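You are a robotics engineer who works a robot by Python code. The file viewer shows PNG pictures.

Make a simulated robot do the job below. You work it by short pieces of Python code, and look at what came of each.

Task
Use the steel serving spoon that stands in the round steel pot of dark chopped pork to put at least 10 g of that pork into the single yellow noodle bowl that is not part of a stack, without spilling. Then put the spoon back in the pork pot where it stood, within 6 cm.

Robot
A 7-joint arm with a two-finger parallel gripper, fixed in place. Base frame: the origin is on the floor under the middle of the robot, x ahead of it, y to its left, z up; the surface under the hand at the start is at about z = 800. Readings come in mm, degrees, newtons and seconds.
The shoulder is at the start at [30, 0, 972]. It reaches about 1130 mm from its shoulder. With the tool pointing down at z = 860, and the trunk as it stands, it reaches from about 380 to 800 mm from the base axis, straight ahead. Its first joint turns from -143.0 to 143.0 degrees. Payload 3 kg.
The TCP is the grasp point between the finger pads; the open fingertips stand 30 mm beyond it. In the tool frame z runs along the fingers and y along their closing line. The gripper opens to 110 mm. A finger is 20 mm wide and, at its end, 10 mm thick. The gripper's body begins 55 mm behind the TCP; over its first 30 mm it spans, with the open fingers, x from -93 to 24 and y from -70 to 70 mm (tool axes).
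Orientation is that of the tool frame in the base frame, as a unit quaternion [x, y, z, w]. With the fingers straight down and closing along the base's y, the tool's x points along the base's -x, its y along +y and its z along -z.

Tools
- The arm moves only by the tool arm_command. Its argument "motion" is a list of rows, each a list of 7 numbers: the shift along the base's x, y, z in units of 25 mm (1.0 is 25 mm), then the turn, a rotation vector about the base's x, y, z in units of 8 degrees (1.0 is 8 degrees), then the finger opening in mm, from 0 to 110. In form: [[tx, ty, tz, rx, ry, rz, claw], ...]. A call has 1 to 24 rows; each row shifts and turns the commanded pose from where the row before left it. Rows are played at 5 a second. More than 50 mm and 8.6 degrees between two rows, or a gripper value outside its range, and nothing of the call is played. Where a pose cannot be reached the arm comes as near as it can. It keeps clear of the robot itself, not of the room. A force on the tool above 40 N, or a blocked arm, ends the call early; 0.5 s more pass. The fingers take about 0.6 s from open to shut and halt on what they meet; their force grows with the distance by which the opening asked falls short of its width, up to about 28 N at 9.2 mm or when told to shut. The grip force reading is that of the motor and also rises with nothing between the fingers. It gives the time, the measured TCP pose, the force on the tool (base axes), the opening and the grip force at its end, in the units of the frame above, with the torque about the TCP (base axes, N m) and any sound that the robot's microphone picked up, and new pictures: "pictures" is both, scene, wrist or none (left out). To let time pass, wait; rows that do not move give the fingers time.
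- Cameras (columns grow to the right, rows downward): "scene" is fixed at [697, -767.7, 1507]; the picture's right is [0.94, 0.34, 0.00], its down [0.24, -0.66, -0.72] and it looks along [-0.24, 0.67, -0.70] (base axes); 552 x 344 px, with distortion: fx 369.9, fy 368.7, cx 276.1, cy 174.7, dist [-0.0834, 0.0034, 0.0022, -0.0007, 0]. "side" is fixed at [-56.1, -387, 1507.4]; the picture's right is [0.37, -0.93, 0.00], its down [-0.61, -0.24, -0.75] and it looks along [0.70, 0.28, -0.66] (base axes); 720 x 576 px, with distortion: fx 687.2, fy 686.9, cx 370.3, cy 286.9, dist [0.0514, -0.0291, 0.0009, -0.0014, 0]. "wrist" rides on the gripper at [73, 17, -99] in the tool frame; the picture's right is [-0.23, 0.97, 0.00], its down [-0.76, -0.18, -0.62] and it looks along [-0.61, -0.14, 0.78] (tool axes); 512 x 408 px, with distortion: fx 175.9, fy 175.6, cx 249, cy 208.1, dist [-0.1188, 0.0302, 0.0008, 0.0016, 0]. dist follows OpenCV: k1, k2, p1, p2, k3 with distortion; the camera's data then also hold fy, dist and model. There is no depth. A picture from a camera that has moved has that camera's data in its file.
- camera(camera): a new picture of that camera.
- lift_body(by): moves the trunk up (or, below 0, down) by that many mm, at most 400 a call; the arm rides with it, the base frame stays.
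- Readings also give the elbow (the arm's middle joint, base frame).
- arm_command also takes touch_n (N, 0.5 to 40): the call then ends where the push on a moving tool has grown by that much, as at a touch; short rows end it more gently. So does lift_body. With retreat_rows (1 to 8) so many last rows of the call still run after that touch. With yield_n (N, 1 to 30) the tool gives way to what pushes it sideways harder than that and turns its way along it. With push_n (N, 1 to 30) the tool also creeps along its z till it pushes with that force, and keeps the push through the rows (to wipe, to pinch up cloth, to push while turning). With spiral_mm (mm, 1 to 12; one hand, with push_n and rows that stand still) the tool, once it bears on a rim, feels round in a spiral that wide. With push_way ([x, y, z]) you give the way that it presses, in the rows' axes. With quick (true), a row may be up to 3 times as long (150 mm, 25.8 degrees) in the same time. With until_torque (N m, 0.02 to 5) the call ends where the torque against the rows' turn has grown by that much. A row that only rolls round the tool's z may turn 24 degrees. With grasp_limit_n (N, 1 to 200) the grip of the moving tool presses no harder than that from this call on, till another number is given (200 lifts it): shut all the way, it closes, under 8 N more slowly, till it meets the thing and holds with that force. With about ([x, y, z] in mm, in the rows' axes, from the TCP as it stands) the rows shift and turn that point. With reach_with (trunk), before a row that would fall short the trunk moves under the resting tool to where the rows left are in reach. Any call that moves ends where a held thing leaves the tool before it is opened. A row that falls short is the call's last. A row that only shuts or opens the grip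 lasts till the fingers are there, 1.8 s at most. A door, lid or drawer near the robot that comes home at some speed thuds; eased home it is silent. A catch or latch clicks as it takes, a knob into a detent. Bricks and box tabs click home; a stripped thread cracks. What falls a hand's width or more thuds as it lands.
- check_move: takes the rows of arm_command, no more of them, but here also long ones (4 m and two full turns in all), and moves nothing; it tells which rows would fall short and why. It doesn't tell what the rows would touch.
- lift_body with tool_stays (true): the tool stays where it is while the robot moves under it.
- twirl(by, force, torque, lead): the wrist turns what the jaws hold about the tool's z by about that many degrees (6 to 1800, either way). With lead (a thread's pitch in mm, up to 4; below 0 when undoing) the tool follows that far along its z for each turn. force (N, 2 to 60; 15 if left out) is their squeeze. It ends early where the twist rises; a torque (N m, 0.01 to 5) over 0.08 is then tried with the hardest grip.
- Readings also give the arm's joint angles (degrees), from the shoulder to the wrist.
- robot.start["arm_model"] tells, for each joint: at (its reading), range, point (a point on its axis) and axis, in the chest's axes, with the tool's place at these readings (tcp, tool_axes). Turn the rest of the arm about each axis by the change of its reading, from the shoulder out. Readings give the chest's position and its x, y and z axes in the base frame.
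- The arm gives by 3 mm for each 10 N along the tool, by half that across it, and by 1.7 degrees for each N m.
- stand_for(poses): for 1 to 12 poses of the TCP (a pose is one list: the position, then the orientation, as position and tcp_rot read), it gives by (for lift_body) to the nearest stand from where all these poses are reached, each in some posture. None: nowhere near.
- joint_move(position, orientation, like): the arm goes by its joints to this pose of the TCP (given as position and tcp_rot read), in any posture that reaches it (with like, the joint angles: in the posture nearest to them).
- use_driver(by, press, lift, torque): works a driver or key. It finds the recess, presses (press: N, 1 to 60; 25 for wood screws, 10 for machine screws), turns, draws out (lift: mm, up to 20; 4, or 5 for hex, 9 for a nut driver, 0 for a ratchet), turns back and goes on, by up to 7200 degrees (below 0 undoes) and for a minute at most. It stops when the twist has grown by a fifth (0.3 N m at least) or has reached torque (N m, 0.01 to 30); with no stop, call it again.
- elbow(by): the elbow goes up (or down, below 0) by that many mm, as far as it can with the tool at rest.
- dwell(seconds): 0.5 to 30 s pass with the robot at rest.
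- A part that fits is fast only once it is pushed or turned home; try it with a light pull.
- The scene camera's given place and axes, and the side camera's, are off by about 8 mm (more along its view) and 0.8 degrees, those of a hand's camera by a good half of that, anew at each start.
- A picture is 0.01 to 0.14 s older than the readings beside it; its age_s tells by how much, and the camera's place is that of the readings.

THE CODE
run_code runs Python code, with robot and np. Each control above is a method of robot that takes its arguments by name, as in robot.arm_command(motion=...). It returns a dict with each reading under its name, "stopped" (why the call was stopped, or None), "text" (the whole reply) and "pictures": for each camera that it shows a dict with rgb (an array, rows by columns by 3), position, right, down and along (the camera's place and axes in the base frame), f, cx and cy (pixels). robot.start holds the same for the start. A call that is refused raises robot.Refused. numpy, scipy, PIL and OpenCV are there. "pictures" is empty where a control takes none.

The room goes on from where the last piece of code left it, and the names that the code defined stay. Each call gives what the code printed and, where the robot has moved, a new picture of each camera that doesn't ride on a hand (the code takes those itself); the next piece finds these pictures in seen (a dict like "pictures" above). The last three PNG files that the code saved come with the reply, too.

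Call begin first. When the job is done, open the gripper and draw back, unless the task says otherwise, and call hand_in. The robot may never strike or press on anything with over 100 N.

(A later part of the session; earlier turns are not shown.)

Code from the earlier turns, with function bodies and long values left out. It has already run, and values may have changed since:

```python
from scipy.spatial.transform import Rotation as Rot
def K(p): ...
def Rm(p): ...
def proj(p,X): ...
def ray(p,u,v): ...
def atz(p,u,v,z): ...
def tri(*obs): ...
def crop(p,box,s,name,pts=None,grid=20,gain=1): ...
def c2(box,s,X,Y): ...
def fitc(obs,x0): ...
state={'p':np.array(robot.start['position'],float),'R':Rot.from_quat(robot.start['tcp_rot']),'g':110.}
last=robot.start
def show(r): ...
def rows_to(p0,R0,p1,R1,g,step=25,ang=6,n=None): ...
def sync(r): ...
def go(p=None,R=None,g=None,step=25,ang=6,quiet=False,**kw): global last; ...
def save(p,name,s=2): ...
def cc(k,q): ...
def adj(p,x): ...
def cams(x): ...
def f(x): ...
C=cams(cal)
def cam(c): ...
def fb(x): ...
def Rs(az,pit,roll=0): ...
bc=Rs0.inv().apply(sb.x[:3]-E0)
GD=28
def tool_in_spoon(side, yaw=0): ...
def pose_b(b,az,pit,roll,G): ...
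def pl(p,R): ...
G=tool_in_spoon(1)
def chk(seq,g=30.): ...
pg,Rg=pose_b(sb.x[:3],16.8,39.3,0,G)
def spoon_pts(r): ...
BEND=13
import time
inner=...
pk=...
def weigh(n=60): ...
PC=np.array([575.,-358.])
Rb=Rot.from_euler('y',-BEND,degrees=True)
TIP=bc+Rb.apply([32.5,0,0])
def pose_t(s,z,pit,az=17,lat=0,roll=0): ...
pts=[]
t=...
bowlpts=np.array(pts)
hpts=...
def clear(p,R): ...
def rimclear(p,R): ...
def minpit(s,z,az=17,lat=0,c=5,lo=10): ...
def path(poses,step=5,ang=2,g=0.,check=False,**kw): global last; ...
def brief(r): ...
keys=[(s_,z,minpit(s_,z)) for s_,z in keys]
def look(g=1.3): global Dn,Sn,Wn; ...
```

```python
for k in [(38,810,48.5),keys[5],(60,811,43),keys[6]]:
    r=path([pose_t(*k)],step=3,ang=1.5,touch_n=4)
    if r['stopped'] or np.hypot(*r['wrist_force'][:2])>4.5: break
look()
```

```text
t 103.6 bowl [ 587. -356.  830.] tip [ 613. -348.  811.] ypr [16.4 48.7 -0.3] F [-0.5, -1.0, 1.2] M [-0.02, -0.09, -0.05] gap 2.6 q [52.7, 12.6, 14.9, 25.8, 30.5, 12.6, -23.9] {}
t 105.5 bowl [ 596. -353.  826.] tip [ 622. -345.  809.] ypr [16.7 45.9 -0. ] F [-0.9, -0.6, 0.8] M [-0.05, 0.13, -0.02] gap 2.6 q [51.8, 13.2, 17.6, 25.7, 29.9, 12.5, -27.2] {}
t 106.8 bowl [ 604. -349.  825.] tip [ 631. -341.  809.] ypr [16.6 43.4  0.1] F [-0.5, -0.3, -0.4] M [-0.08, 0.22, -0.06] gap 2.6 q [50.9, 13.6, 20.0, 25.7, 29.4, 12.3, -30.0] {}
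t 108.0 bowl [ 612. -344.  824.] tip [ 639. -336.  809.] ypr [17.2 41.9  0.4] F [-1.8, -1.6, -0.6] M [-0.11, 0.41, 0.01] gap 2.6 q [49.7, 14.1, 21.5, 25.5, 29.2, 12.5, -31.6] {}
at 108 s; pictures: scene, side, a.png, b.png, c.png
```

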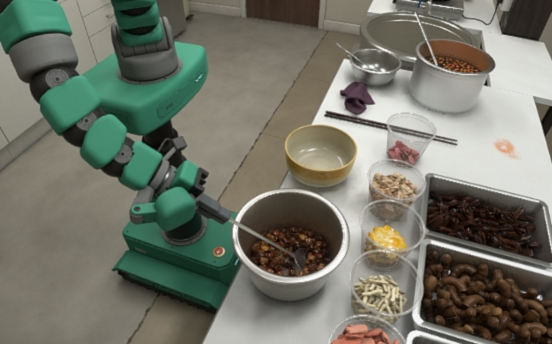

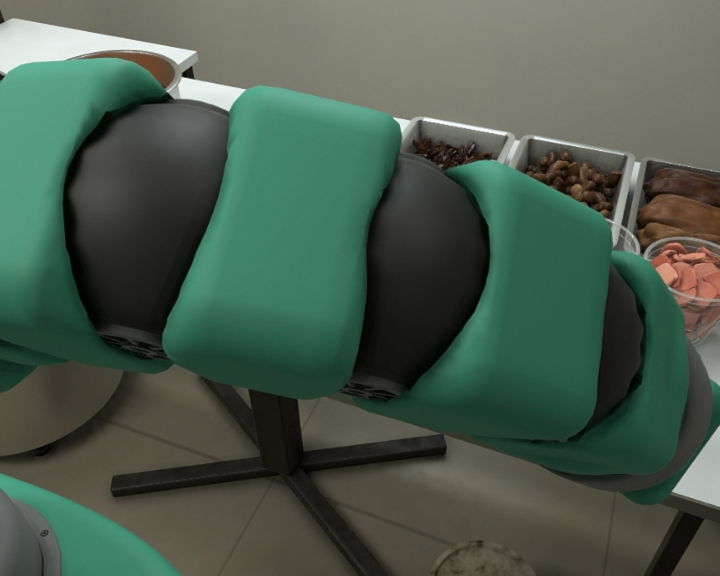

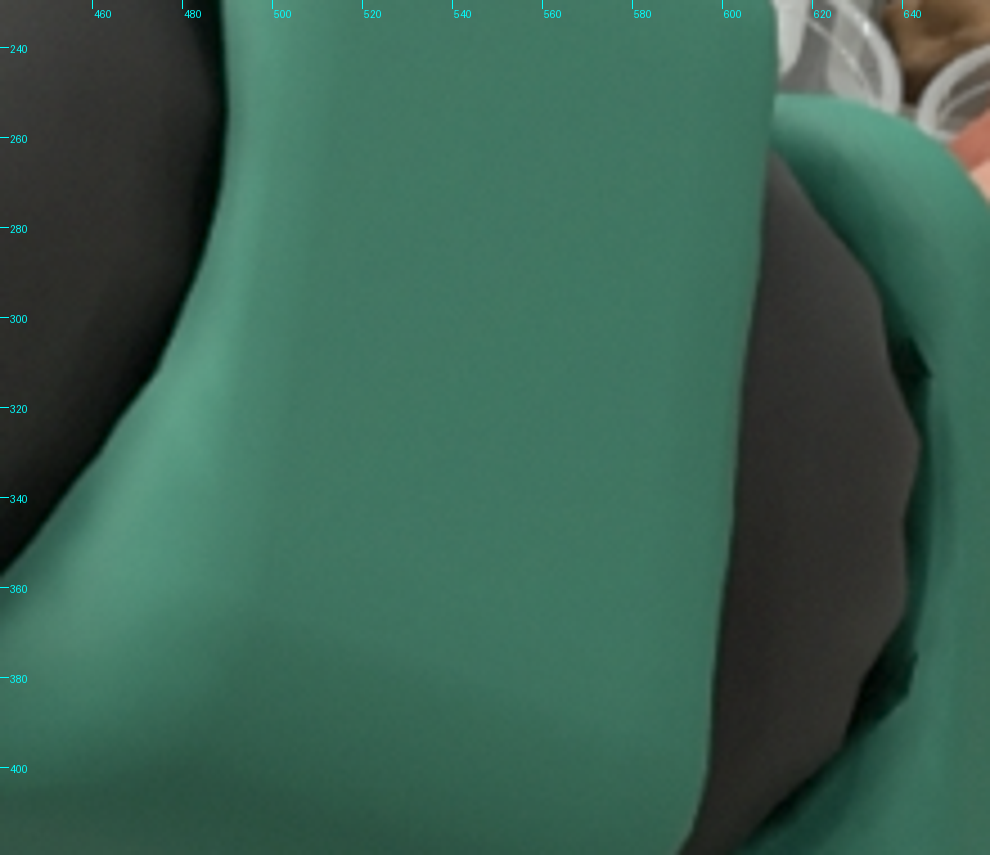

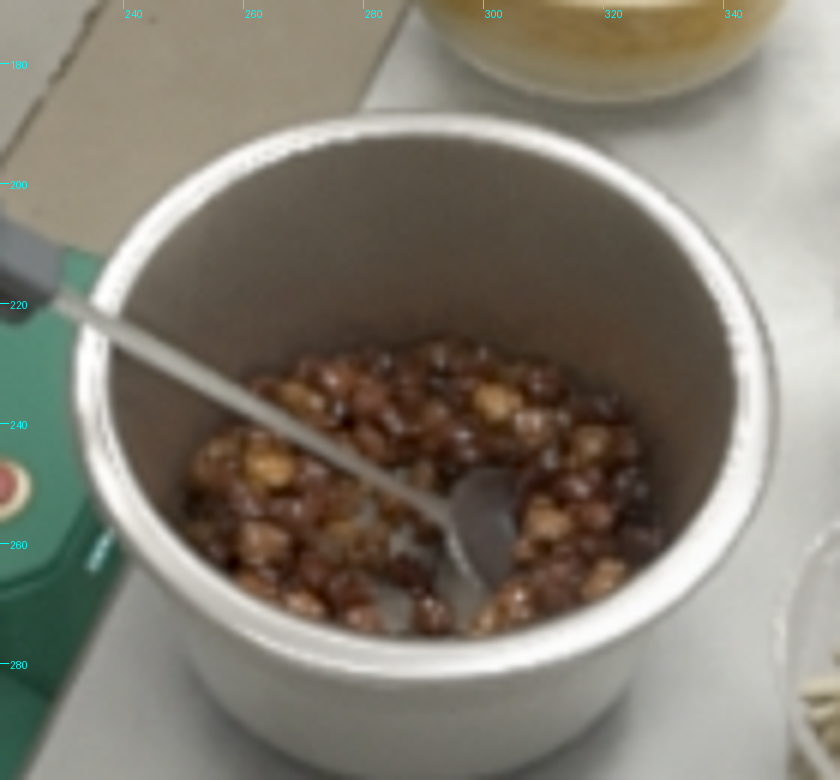

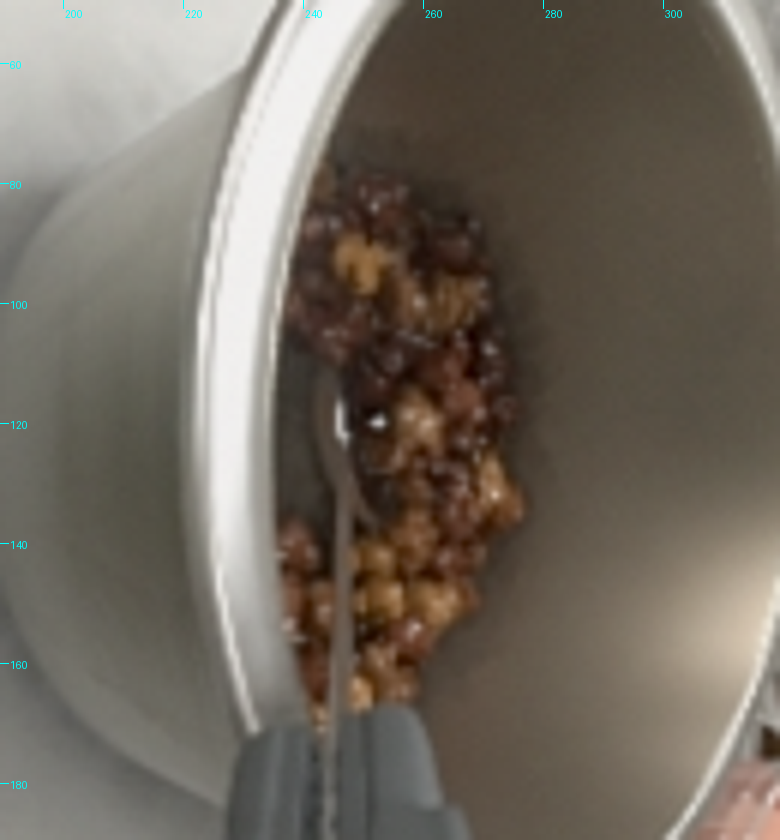

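```python
for k in [(75,817,39.5),(79,828,36.5),(82,850,30.5),(85,880,22.5),(86,900,16.5)]:
    r=path([pose_t(*k)],step=3,ang=1.5,touch_n=4)
    if r['stopped'] or np.hypot(*r['wrist_force'][:2])>4.5: break
look()
```

```text
t 112.9 bowl [ 616. -345.  828.] tip [ 644. -336.  813.] ypr [17.1 40.7  0.2] F [-1.3, -1.2, -0.9] M [-0.18, 0.59, 0.02] gap 2.6 q [49.3, 14.1, 22.4, 25.4, 29.0, 12.6, -32.8] {}
t 114.1 bowl [ 622. -344.  840.] tip [ 651. -335.  827.] ypr [17.1 37.2  0.1] F [-1.1, 0.3, -1.3] M [-0.12, 0.38, 0.0] gap 2.6 q [49.3, 14.4, 24.8, 25.3, 28.2, 13.2, -35.6] {}
t 116.1 bowl [ 623. -342.  860.] tip [ 653. -333.  850.] ypr [17.  30.6 -0.1] F [-0.9, -0.5, -1.6] M [-0.11, 0.34, 0.0] gap 2.6 q [49.3, 15.0, 29.2, 24.8, 26.7, 14.8, -41.1] {}
t 119.1 bowl [ 625. -341.  886.] tip [ 656. -331.  881.] ypr [16.9 22.3  0.2] F [0.2, 0.2, -2.1] M [-0.03, 0.21, 0.0] gap 2.6 q [48.1, 16.1, 34.1, 23.8, 26.0, 17.5, -46.7] {}
t 120.7 bowl [ 626. -341.  902.] tip [ 657. -332.  900.] ypr [17.  16.5  0. ] F [0.0, -0.6, -0.9] M [-0.11, 0.24, 0.02] gap 2.6 q [52.2, 18.2, 30.8, 23.9, 37.2, 20.0, -56.6] {}
at 121 s; pictures: scene, side, a.png, b.png, c.png
```

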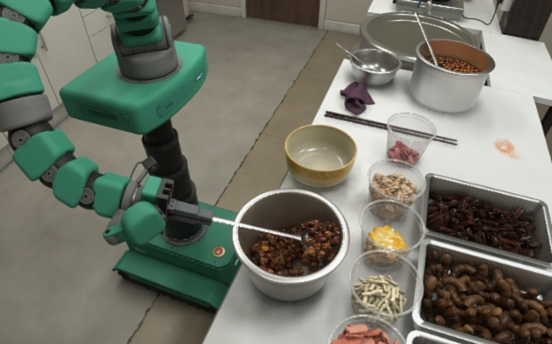

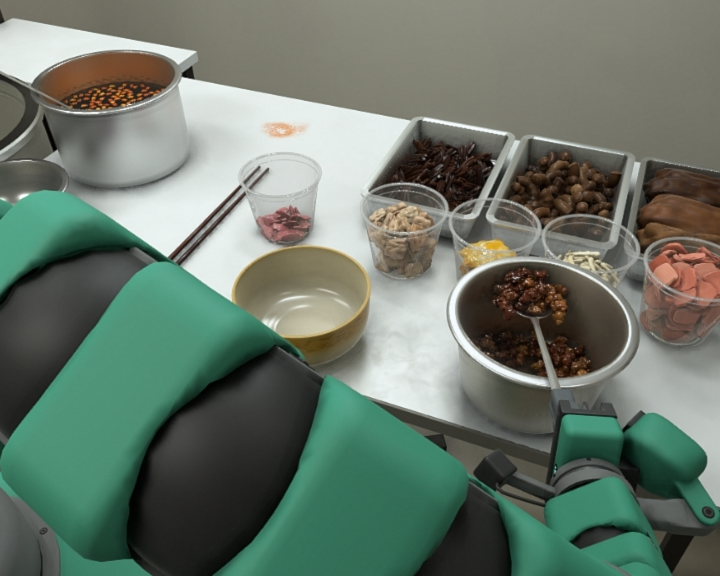

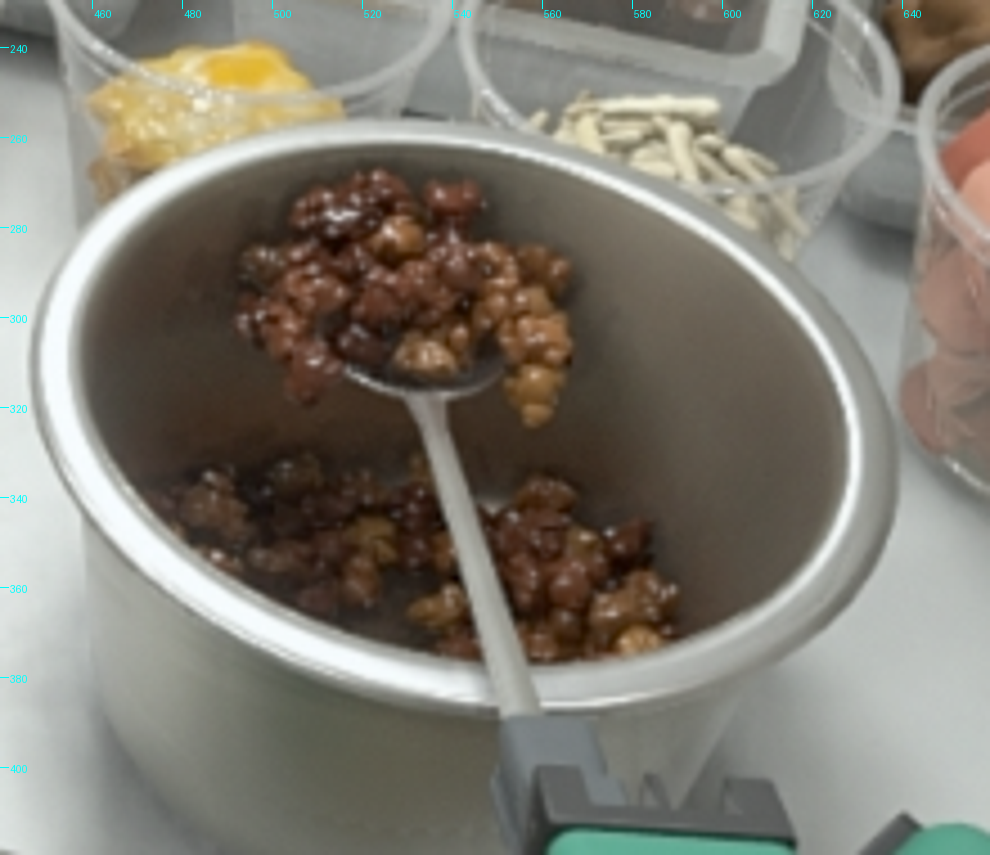

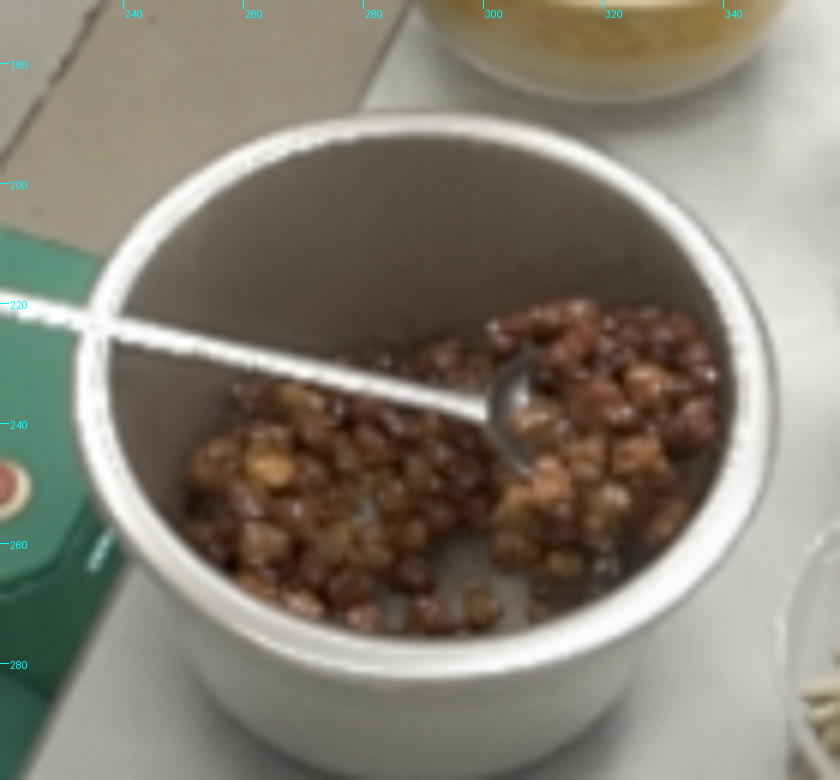

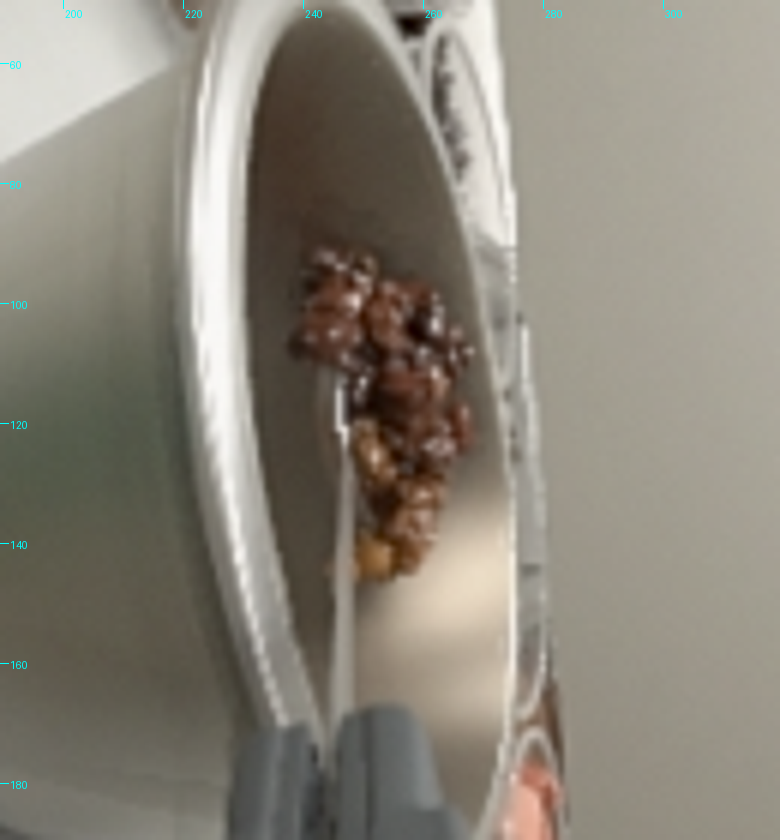

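```python
print(minpit(50,920),clear(*pose_t(50,922,14)))
path([pose_t(75,912,14.5),pose_t(50,922,14)],step=3,ang=1.5)
def shake(vec,n=5,**kw):
    v=np.array(vec,float)/25
    rows=[list(v/2)+[0,0,0,0]]
    for i in range(n): rows+=[list(-v)+[0,0,0,0],list(v)+[0,0,0,0]]
    rows+=[list(-v/2)+[0,0,0,0],[0]*7]
    r=robot.arm_command(motion=[[float(x) for x in q] for q in rows],**kw); brief(r); 
    if r['stopped']: print(r['text'])
    return r
lat=Rs(17,0).apply([0,1,0]); fw=Rs(17,0).apply([1,0,0])
D1=cam('side'); crop(D1,(440,230,660,420),4.5,'d.png',gain=1.3)
shake(lat*14,5)
Dn=cam('side'); Wn=cam('wrist'); crop(Dn,(440,230,660,420),4.5,'a.png',gain=1.3); crop(Wn,(190,50,320,190),6,'c.png',gain=1.3)
```

```text
13.0 floor 105.2 wall 47.3 rim 10.4
t 124.8 bowl [ 593. -350.  924.] tip [ 624. -341.  923.] ypr [16.9 14.2  0.4] F [-0.6, -0.5, -1.4] M [-0.05, 0.25, -0.01] gap 2.6 q [58.6, 18.2, 29.0, 24.1, 37.0, 21.7, -57.2] {}
t 127.6 bowl [ 591. -350.  923.] tip [ 622. -341.  922.] ypr [16.9 14.1  0.2] F [0.2, 0.0, -0.8] M [-0.09, 0.21, -0.01] gap 2.6 q [58.0, 18.2, 29.9, 24.0, 35.7, 21.7, -56.8] {}
at 128 s; pictures: scene, side, d.png, a.png, c.png
```

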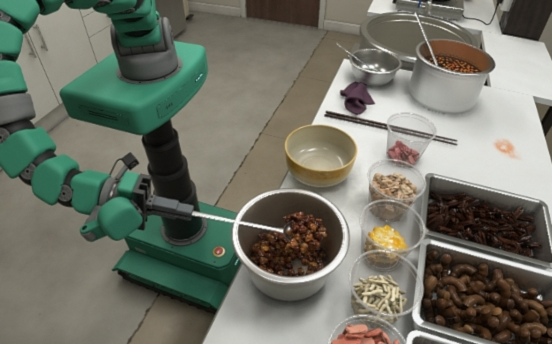

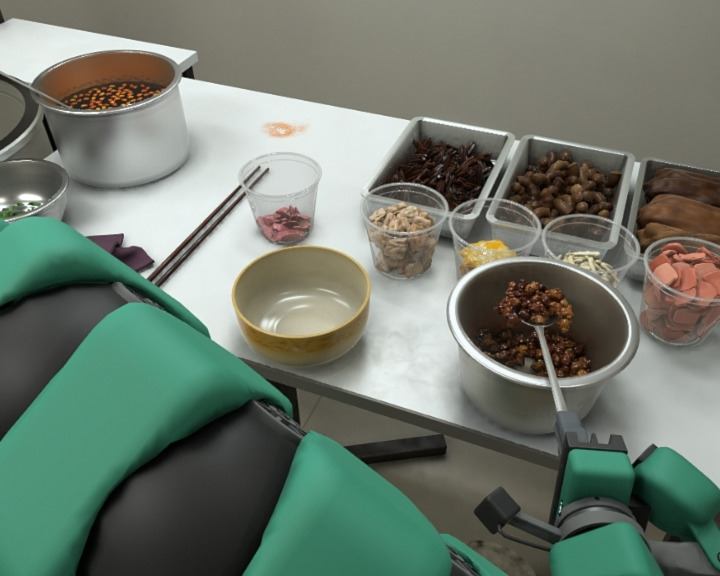

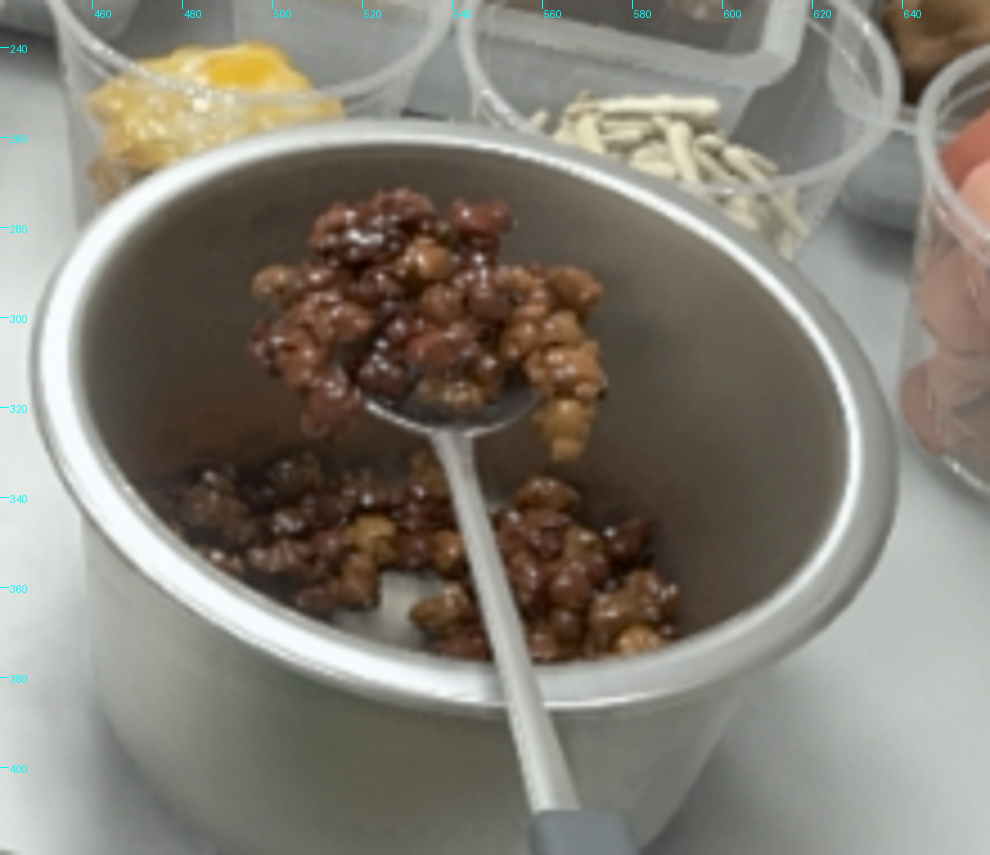

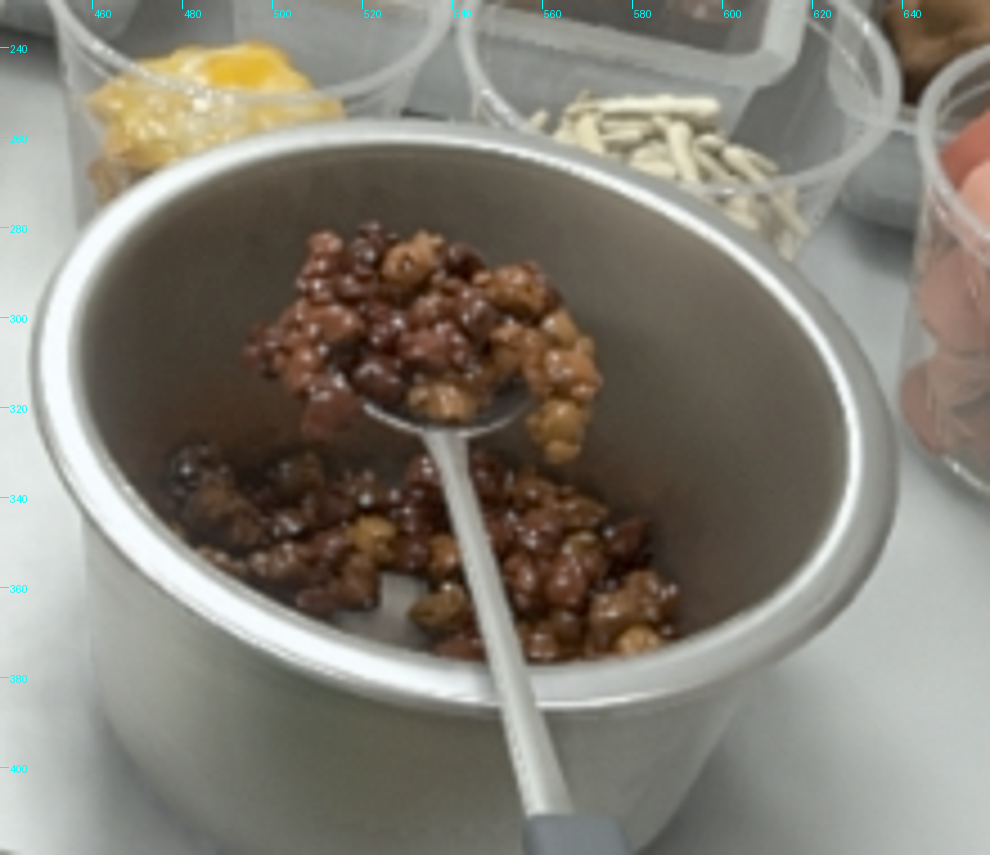

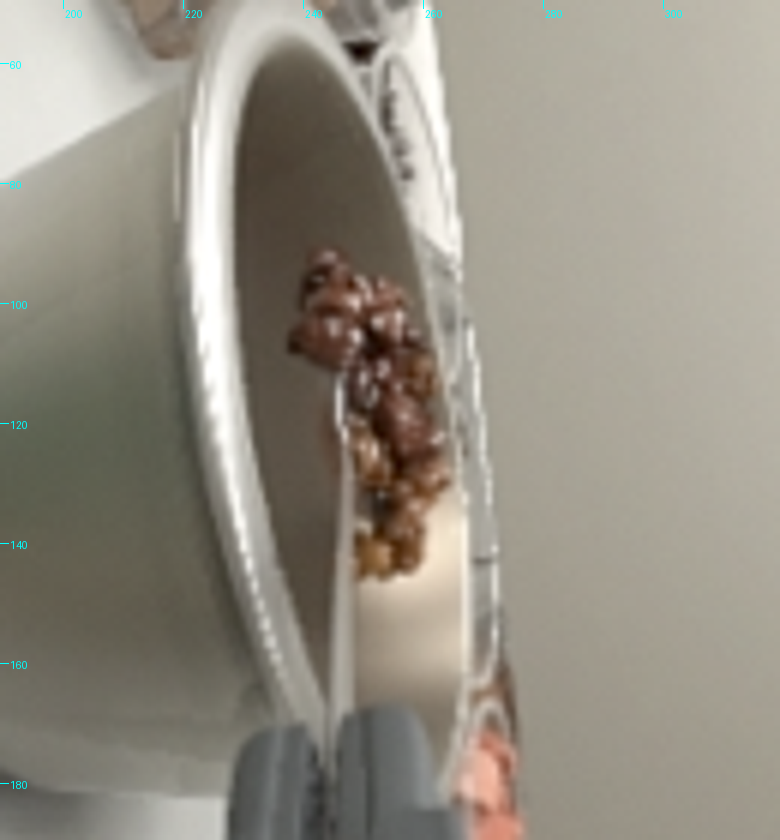

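```python
shake(lat*26,5)
D1=cam('side'); crop(D1,(440,230,660,420),4.5,'d.png',gain=1.3)
path([pose_t(45,930,14)],step=3)
shake([0,0,20],5)
Dn=cam('side'); Wn=cam('wrist'); crop(Dn,(440,230,660,420),4.5,'a.png',gain=1.3); crop(Wn,(190,50,320,190),6,'c.png',gain=1.3)
```

```text
t 130.7 bowl [ 591. -352.  921.] tip [ 622. -342.  920.] ypr [17.1 14.1  0.3] F [0.7, 0.4, -0.9] M [-0.07, 0.26, -0.06] gap 2.6 q [56.4, 18.2, 31.3, 23.5, 33.6, 21.9, -55.5] {}
t 132.6 bowl [ 587. -353.  933.] tip [ 618. -344.  933.] ypr [17.  14.   0.3] F [-0.4, -0.6, -1.6] M [-0.09, 0.2, 0.0] gap 2.6 q [57.5, 17.7, 31.0, 23.8, 32.9, 21.8, -54.4] {}
t 135.5 bowl [ 587. -353.  931.] tip [ 618. -343.  930.] ypr [17.  14.   0.3] F [1.6, -0.6, -1.8] M [-0.08, 0.2, -0.03] gap 2.6 q [58.3, 17.8, 30.2, 23.9, 34.4, 21.8, -55.3] {}
at 136 s; pictures: scene, side, d.png, a.png, c.png
```

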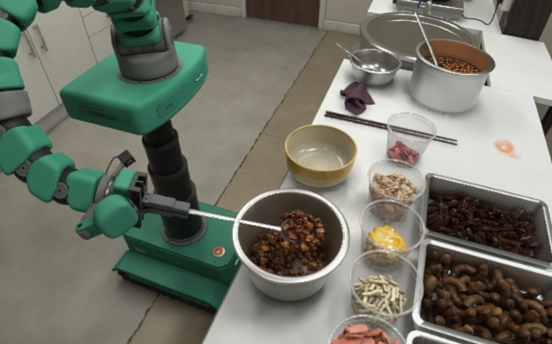

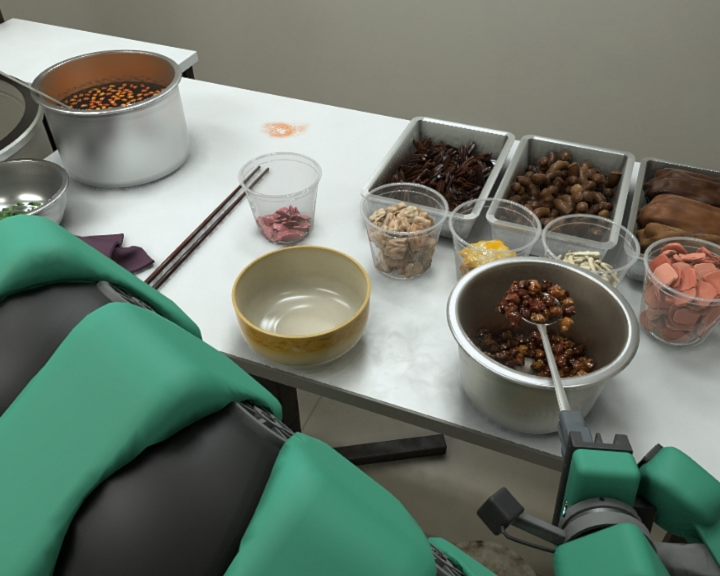

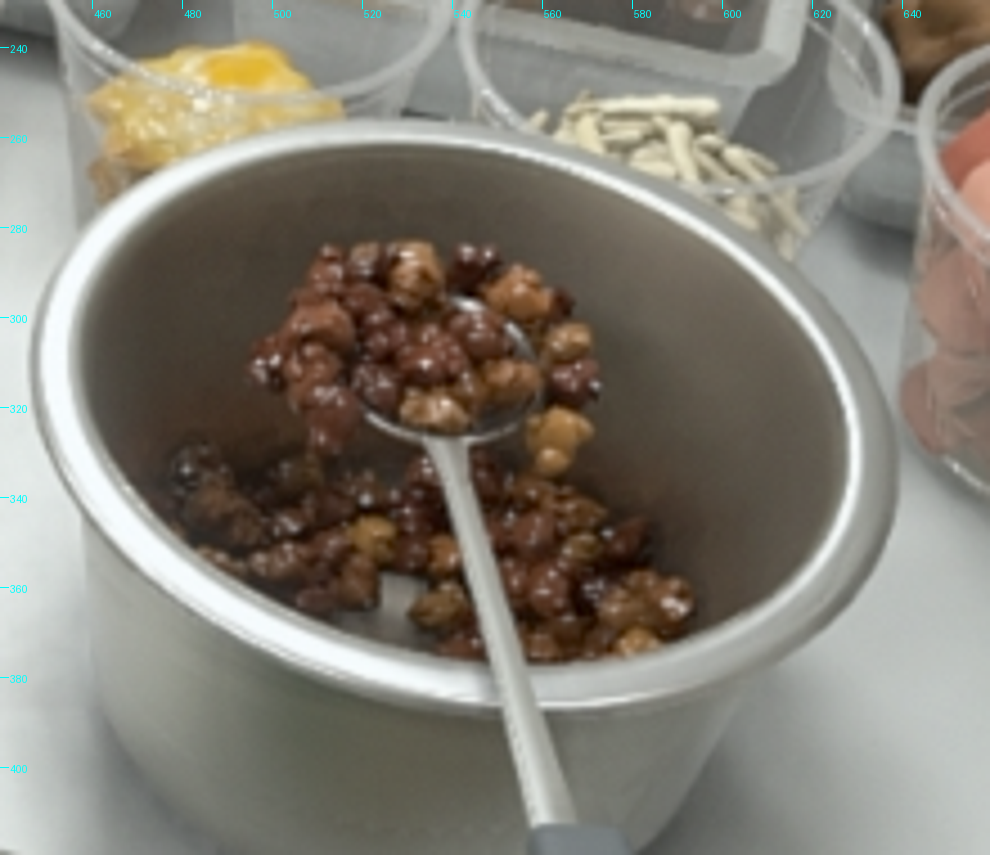

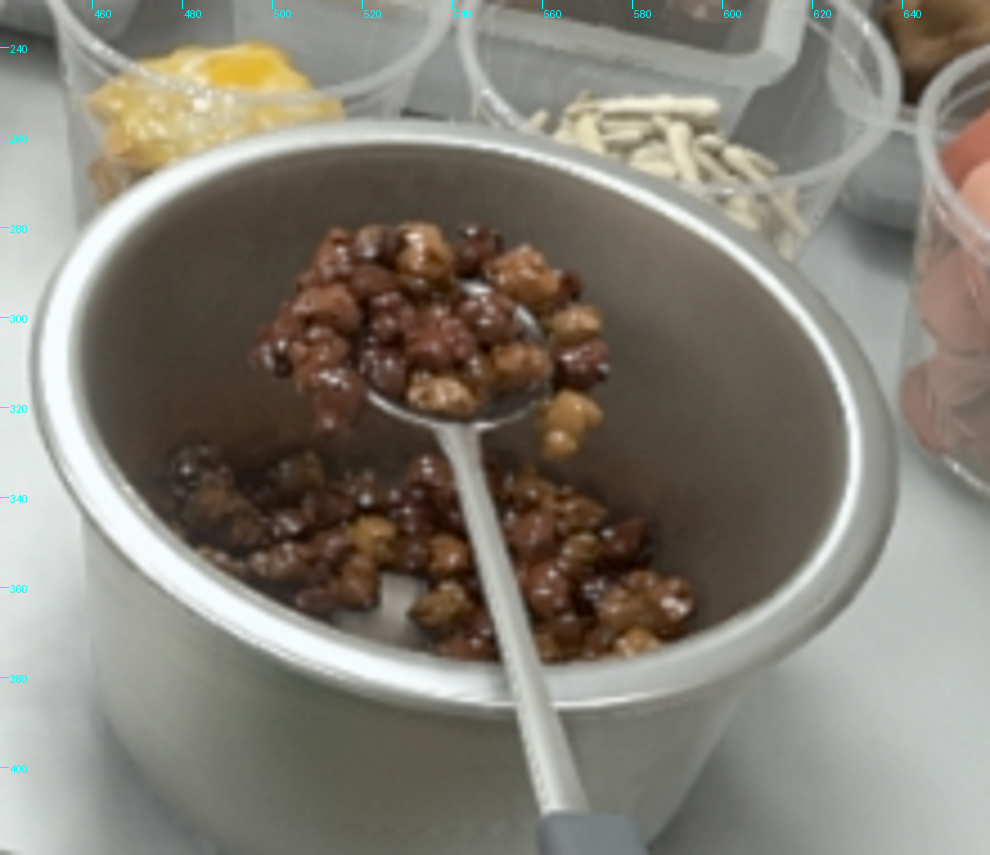

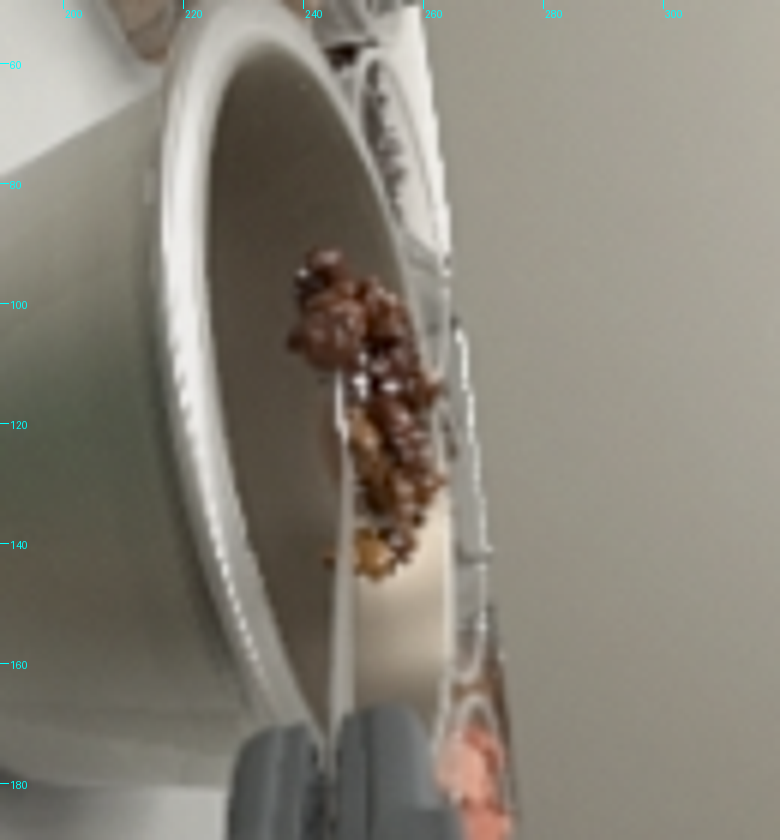

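```python
shake([0,0,34],4)
shake(fw*26,4)
shake(lat*34,4)
D1=cam('side'); crop(D1,(470,250,630,390),6,'d.png',gain=1.3)
w1=weigh(40)
Dn=cam('side'); Wn=cam('wrist'); crop(Dn,(470,250,630,390),6,'a.png',gain=1.3); crop(Wn,(210,70,300,170),8,'c.png',gain=1.3)
```

```text
t 141.9 bowl [ 585. -354.  934.] tip [ 616. -344.  934.] ypr [17.  14.   0.3] F [-0.5, 0.9, -1.1] M [-0.1, 0.18, -0.02] gap 2.6 q [58.6, 17.8, 30.0, 23.9, 34.3, 21.9, -55.3] {}
t 144.2 bowl [ 589. -353.  935.] tip [ 621. -343.  934.] ypr [17.  14.   0.3] F [-0.2, -0.4, -0.6] M [-0.07, 0.18, 0.0] gap 2.6 q [57.1, 17.7, 31.1, 23.7, 33.1, 21.8, -54.4] {}
t 146.9 bowl [ 587. -351.  929.] tip [ 618. -342.  929.] ypr [17.  14.2  0.3] F [-0.1, -0.4, -2.2] M [-0.03, 0.19, -0.03] gap 2.6 q [59.5, 17.8, 29.1, 24.2, 35.6, 21.7, -56.1] {}
Fz -0.958+-0.038  moment as grams at the bowl 87.1 +- 1.5
at 168 s; pictures: scene, side, d.png, a.png, c.png
```

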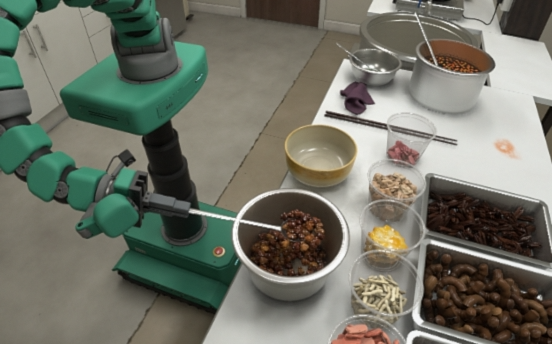

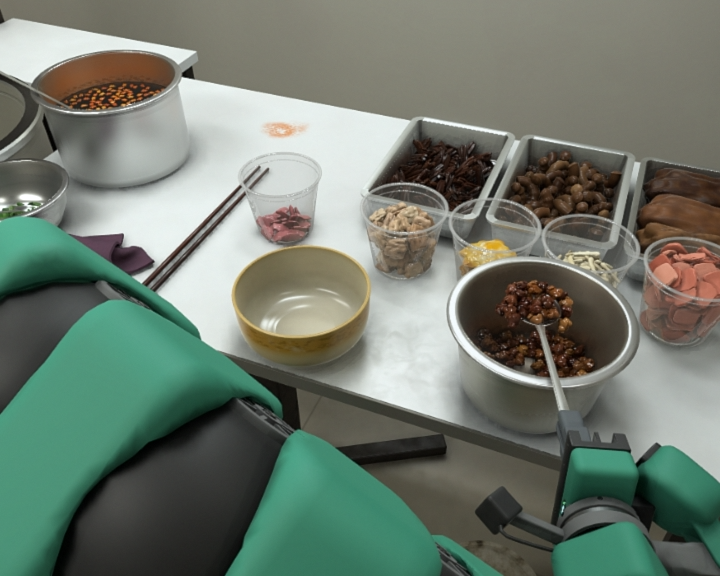

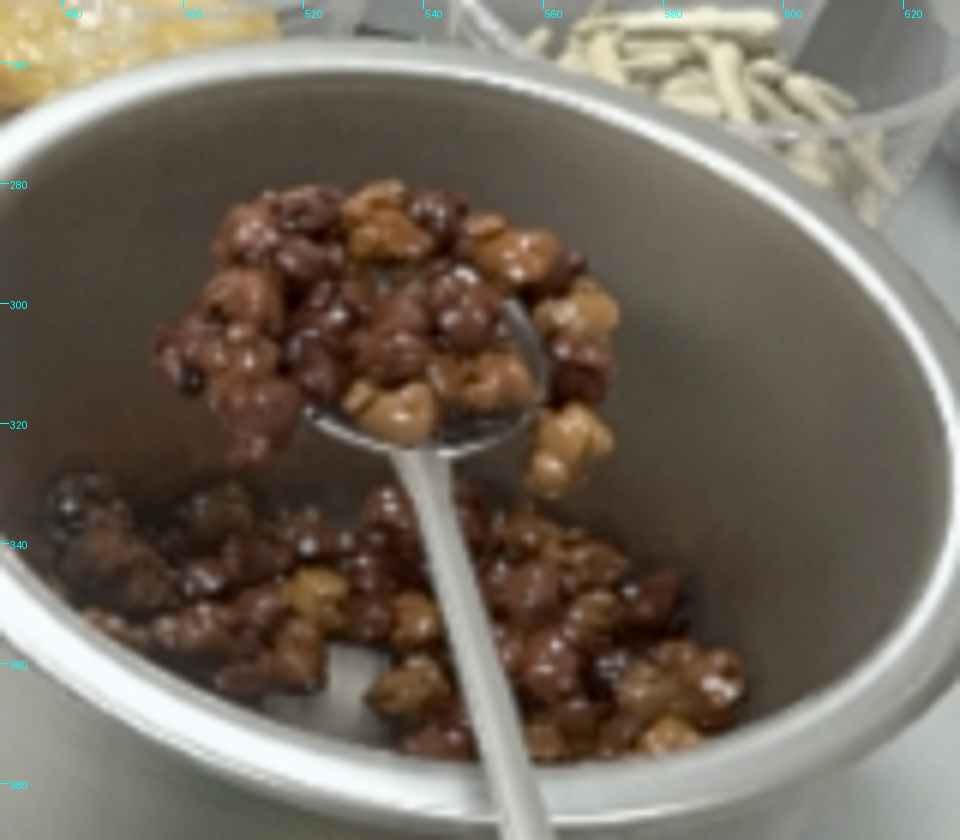

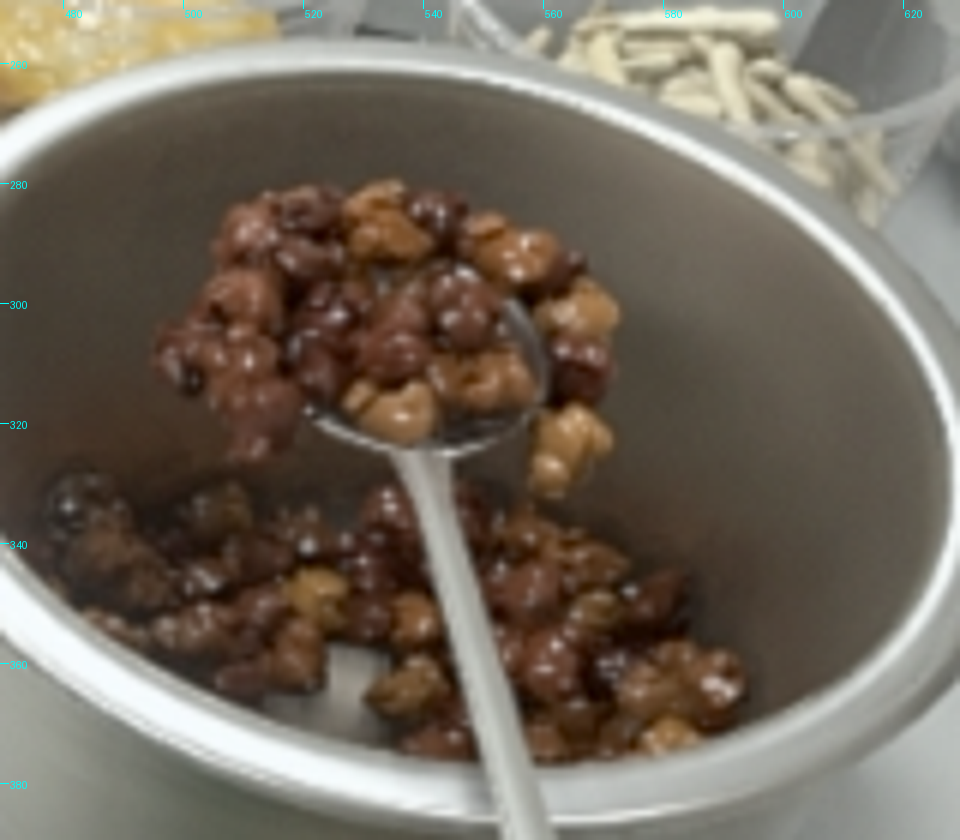

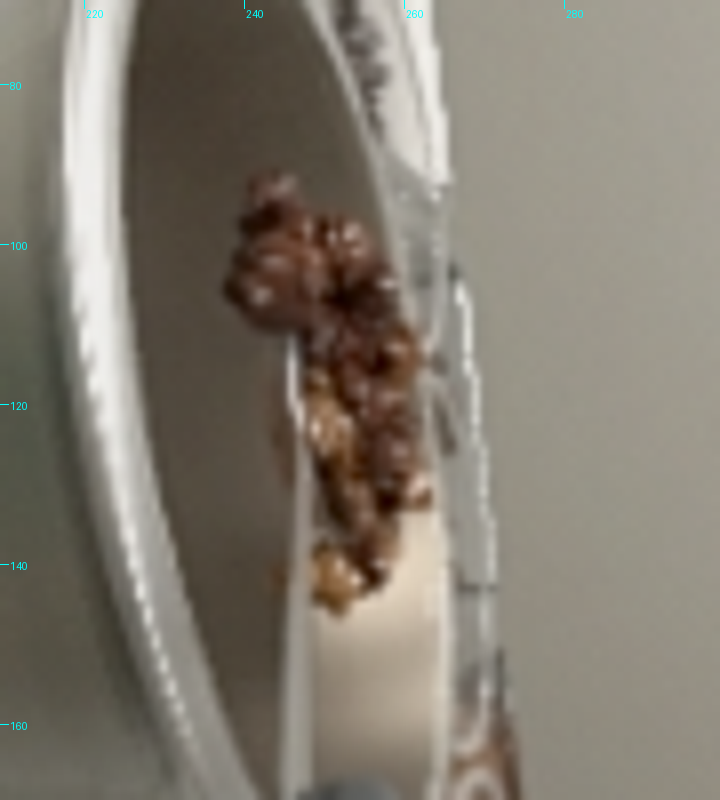

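```python
YB=np.array([557.,-40.])
def smooth(t0,t1,n=24,g=0.,**kw):
    # t=(bowl xyz,az,pitch,roll), eased
    global last
    rows=[];p,R=state['p'],state['R']
    a=np.r_[t0[0],t0[1:]].astype(float); b=np.r_[t1[0],t1[1:]].astype(float)
    for i in range(1,n+1):
        u=(1-np.cos(np.pi*i/n))/2; c=a+(b-a)*u
        pi,Ri=pose_b(c[:3],*c[3:],G); rows+=rows_to(p,R,pi,Ri,g,n=1); p,R=pi,Ri
    r=robot.arm_command(motion=[[float(x) for x in q] for q in rows],**kw); last=r
    if r['stopped']: sync(r); print(r['text'])
    else: state['p'],state['R']=p,R
    brief(r); return r
def cur():
    R=state['R']*G.inv(); return (state['p']+R.apply(bc-[GD,0,0]),*R.as_euler('ZYX',degrees=True))
print(cur())
for az in (38,42,46):
    T=[([575,-345,968],22,13,0),([566,-190,968],(22+az)/2,13,0),([557,-40,968],az,13,0),([557,-40,900],az,15,0),([552,-34,872],az,24,0),([552,-34,872],az,28,60),([552,-34,872],az,28,120)]
    print(az); chk([pose_b(*t,G) for t in T],g=0.)
```

```text
(array([ 586.96, -354.34,  930.57]), np.float64(17.0), np.float64(13.999999999999995), np.float64(-1.5902773407317584e-15))
38
every row is in reach
42
every row is in reach
46
every row is in reach
at 168 s; pictures: scene, side
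```

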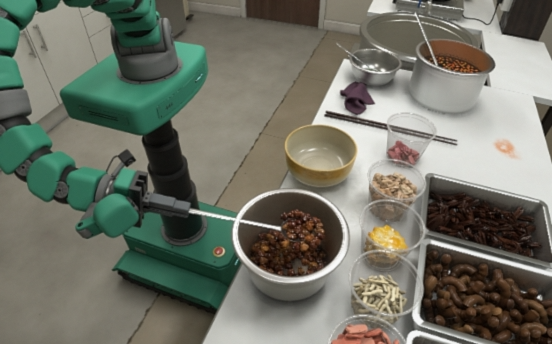

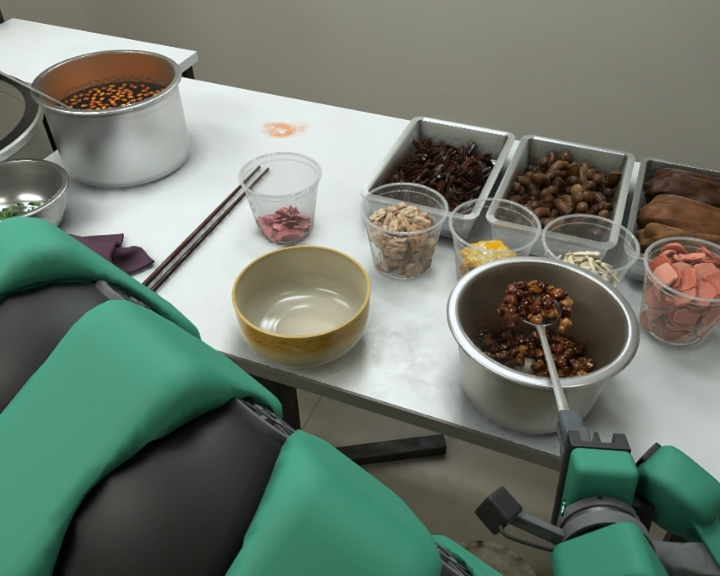

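```python
chk([pose_b(*t,G) for t in [([578,-348,972],32,14,0),([557,-40,972],42,14,0),([557,-40,900],42,15,0)]],g=0.)
smooth(cur(),([578,-348,972],32,14,0))
Dn=cam('side'); Wn=cam('wrist'); crop(Dn,(440,210,660,400),4.5,'a.png',gain=1.3); crop(Wn,(190,50,320,190),6,'c.png',gain=1.3)
```

```text
every row is in reach
t 172.7 bowl [ 580. -347.  974.] tip [ 607. -330.  974.] ypr [31.7 13.9 -0.1] F [1.3, -0.2, -1.2] M [-0.09, 0.2, -0.01] gap 2.6 q [54.5, 20.6, 22.6, 16.3, 40.4, 31.6, -44.8] {}
at 173 s; pictures: scene, side, a.png, c.png
```

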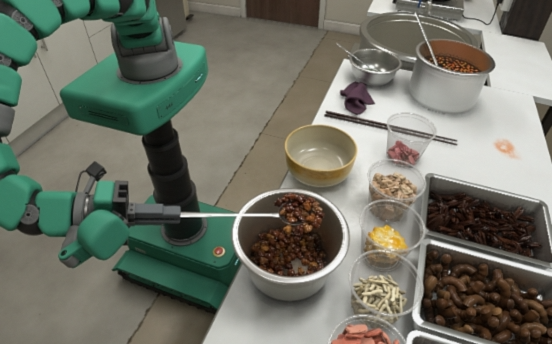

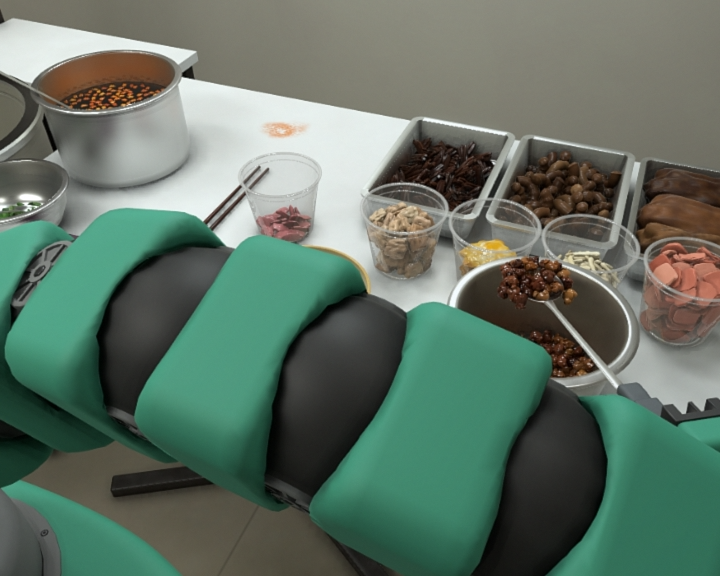

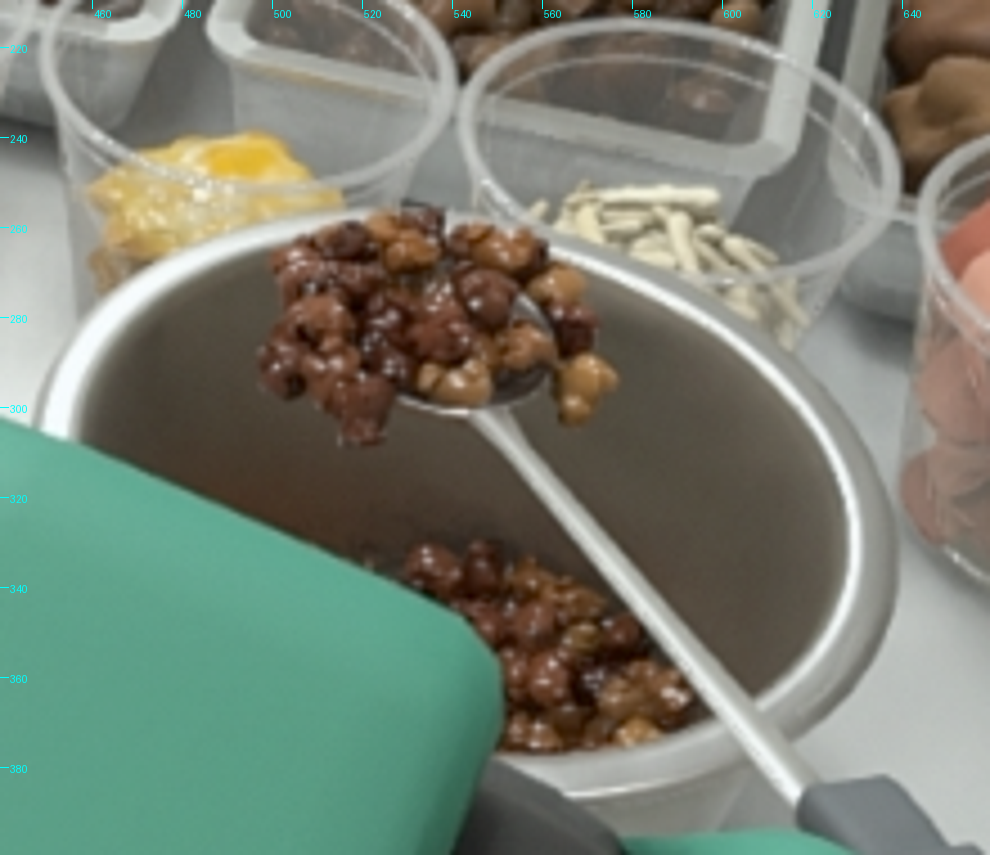

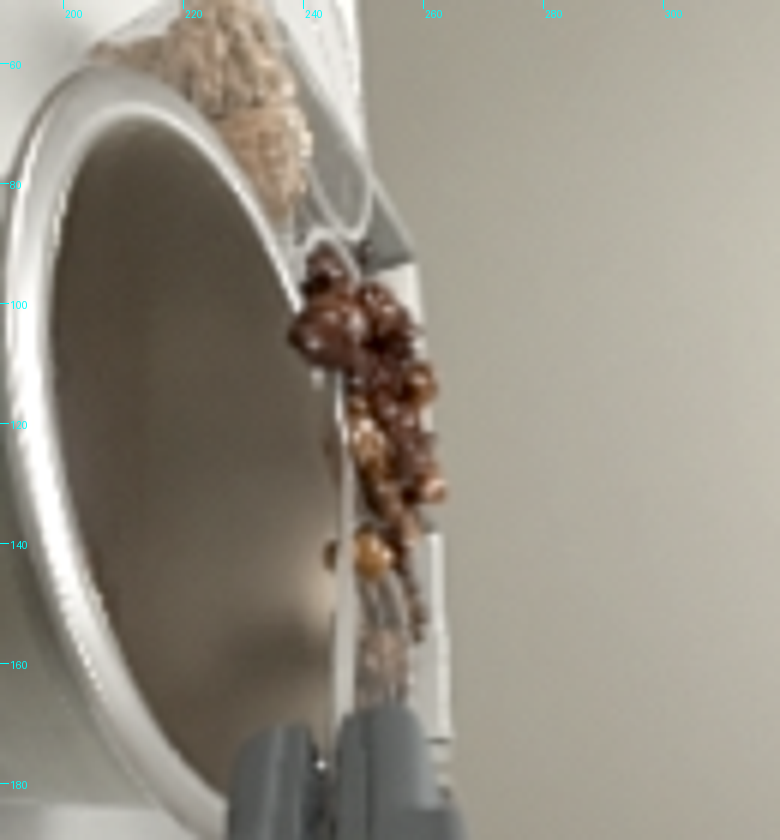

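```python
r=smooth(cur(),([557,-42,970],42,14,0))
Sn=cam('scene'); crop(Sn,(250,90,400,230),6,'d.png',gain=1.2)
if not r['stopped']:
    r=smooth(cur(),([557,-40,900],42,15,0),n=14)
Sn=cam('scene'); Wn=cam('wrist'); crop(Sn,(250,90,400,230),6,'a.png',gain=1.2); crop(Wn,(150,30,330,200),5,'c.png',gain=1.2)
```

```text
t 179.0 bowl [554. -41. 974.] tip [578. -19. 974.] ypr [42.1 13.7  0.2] F [0.4, 0.3, -1.2] M [-0.15, 0.12, 0.03] gap 2.6 q [60.5, 14.5, 26.3, 32.1, 23.6, 17.8, -59.2] {}
t 182.4 bowl [556. -38. 904.] tip [581. -16. 903.] ypr [42.1 14.7  0.1] F [0.5, 0.1, -1.6] M [-0.1, 0.19, -0.06] gap 2.6 q [57.0, 17.6, 29.0, 31.2, 20.6, 16.9, -64.6] {}
at 182 s; pictures: scene, side, d.png, a.png, c.png
```

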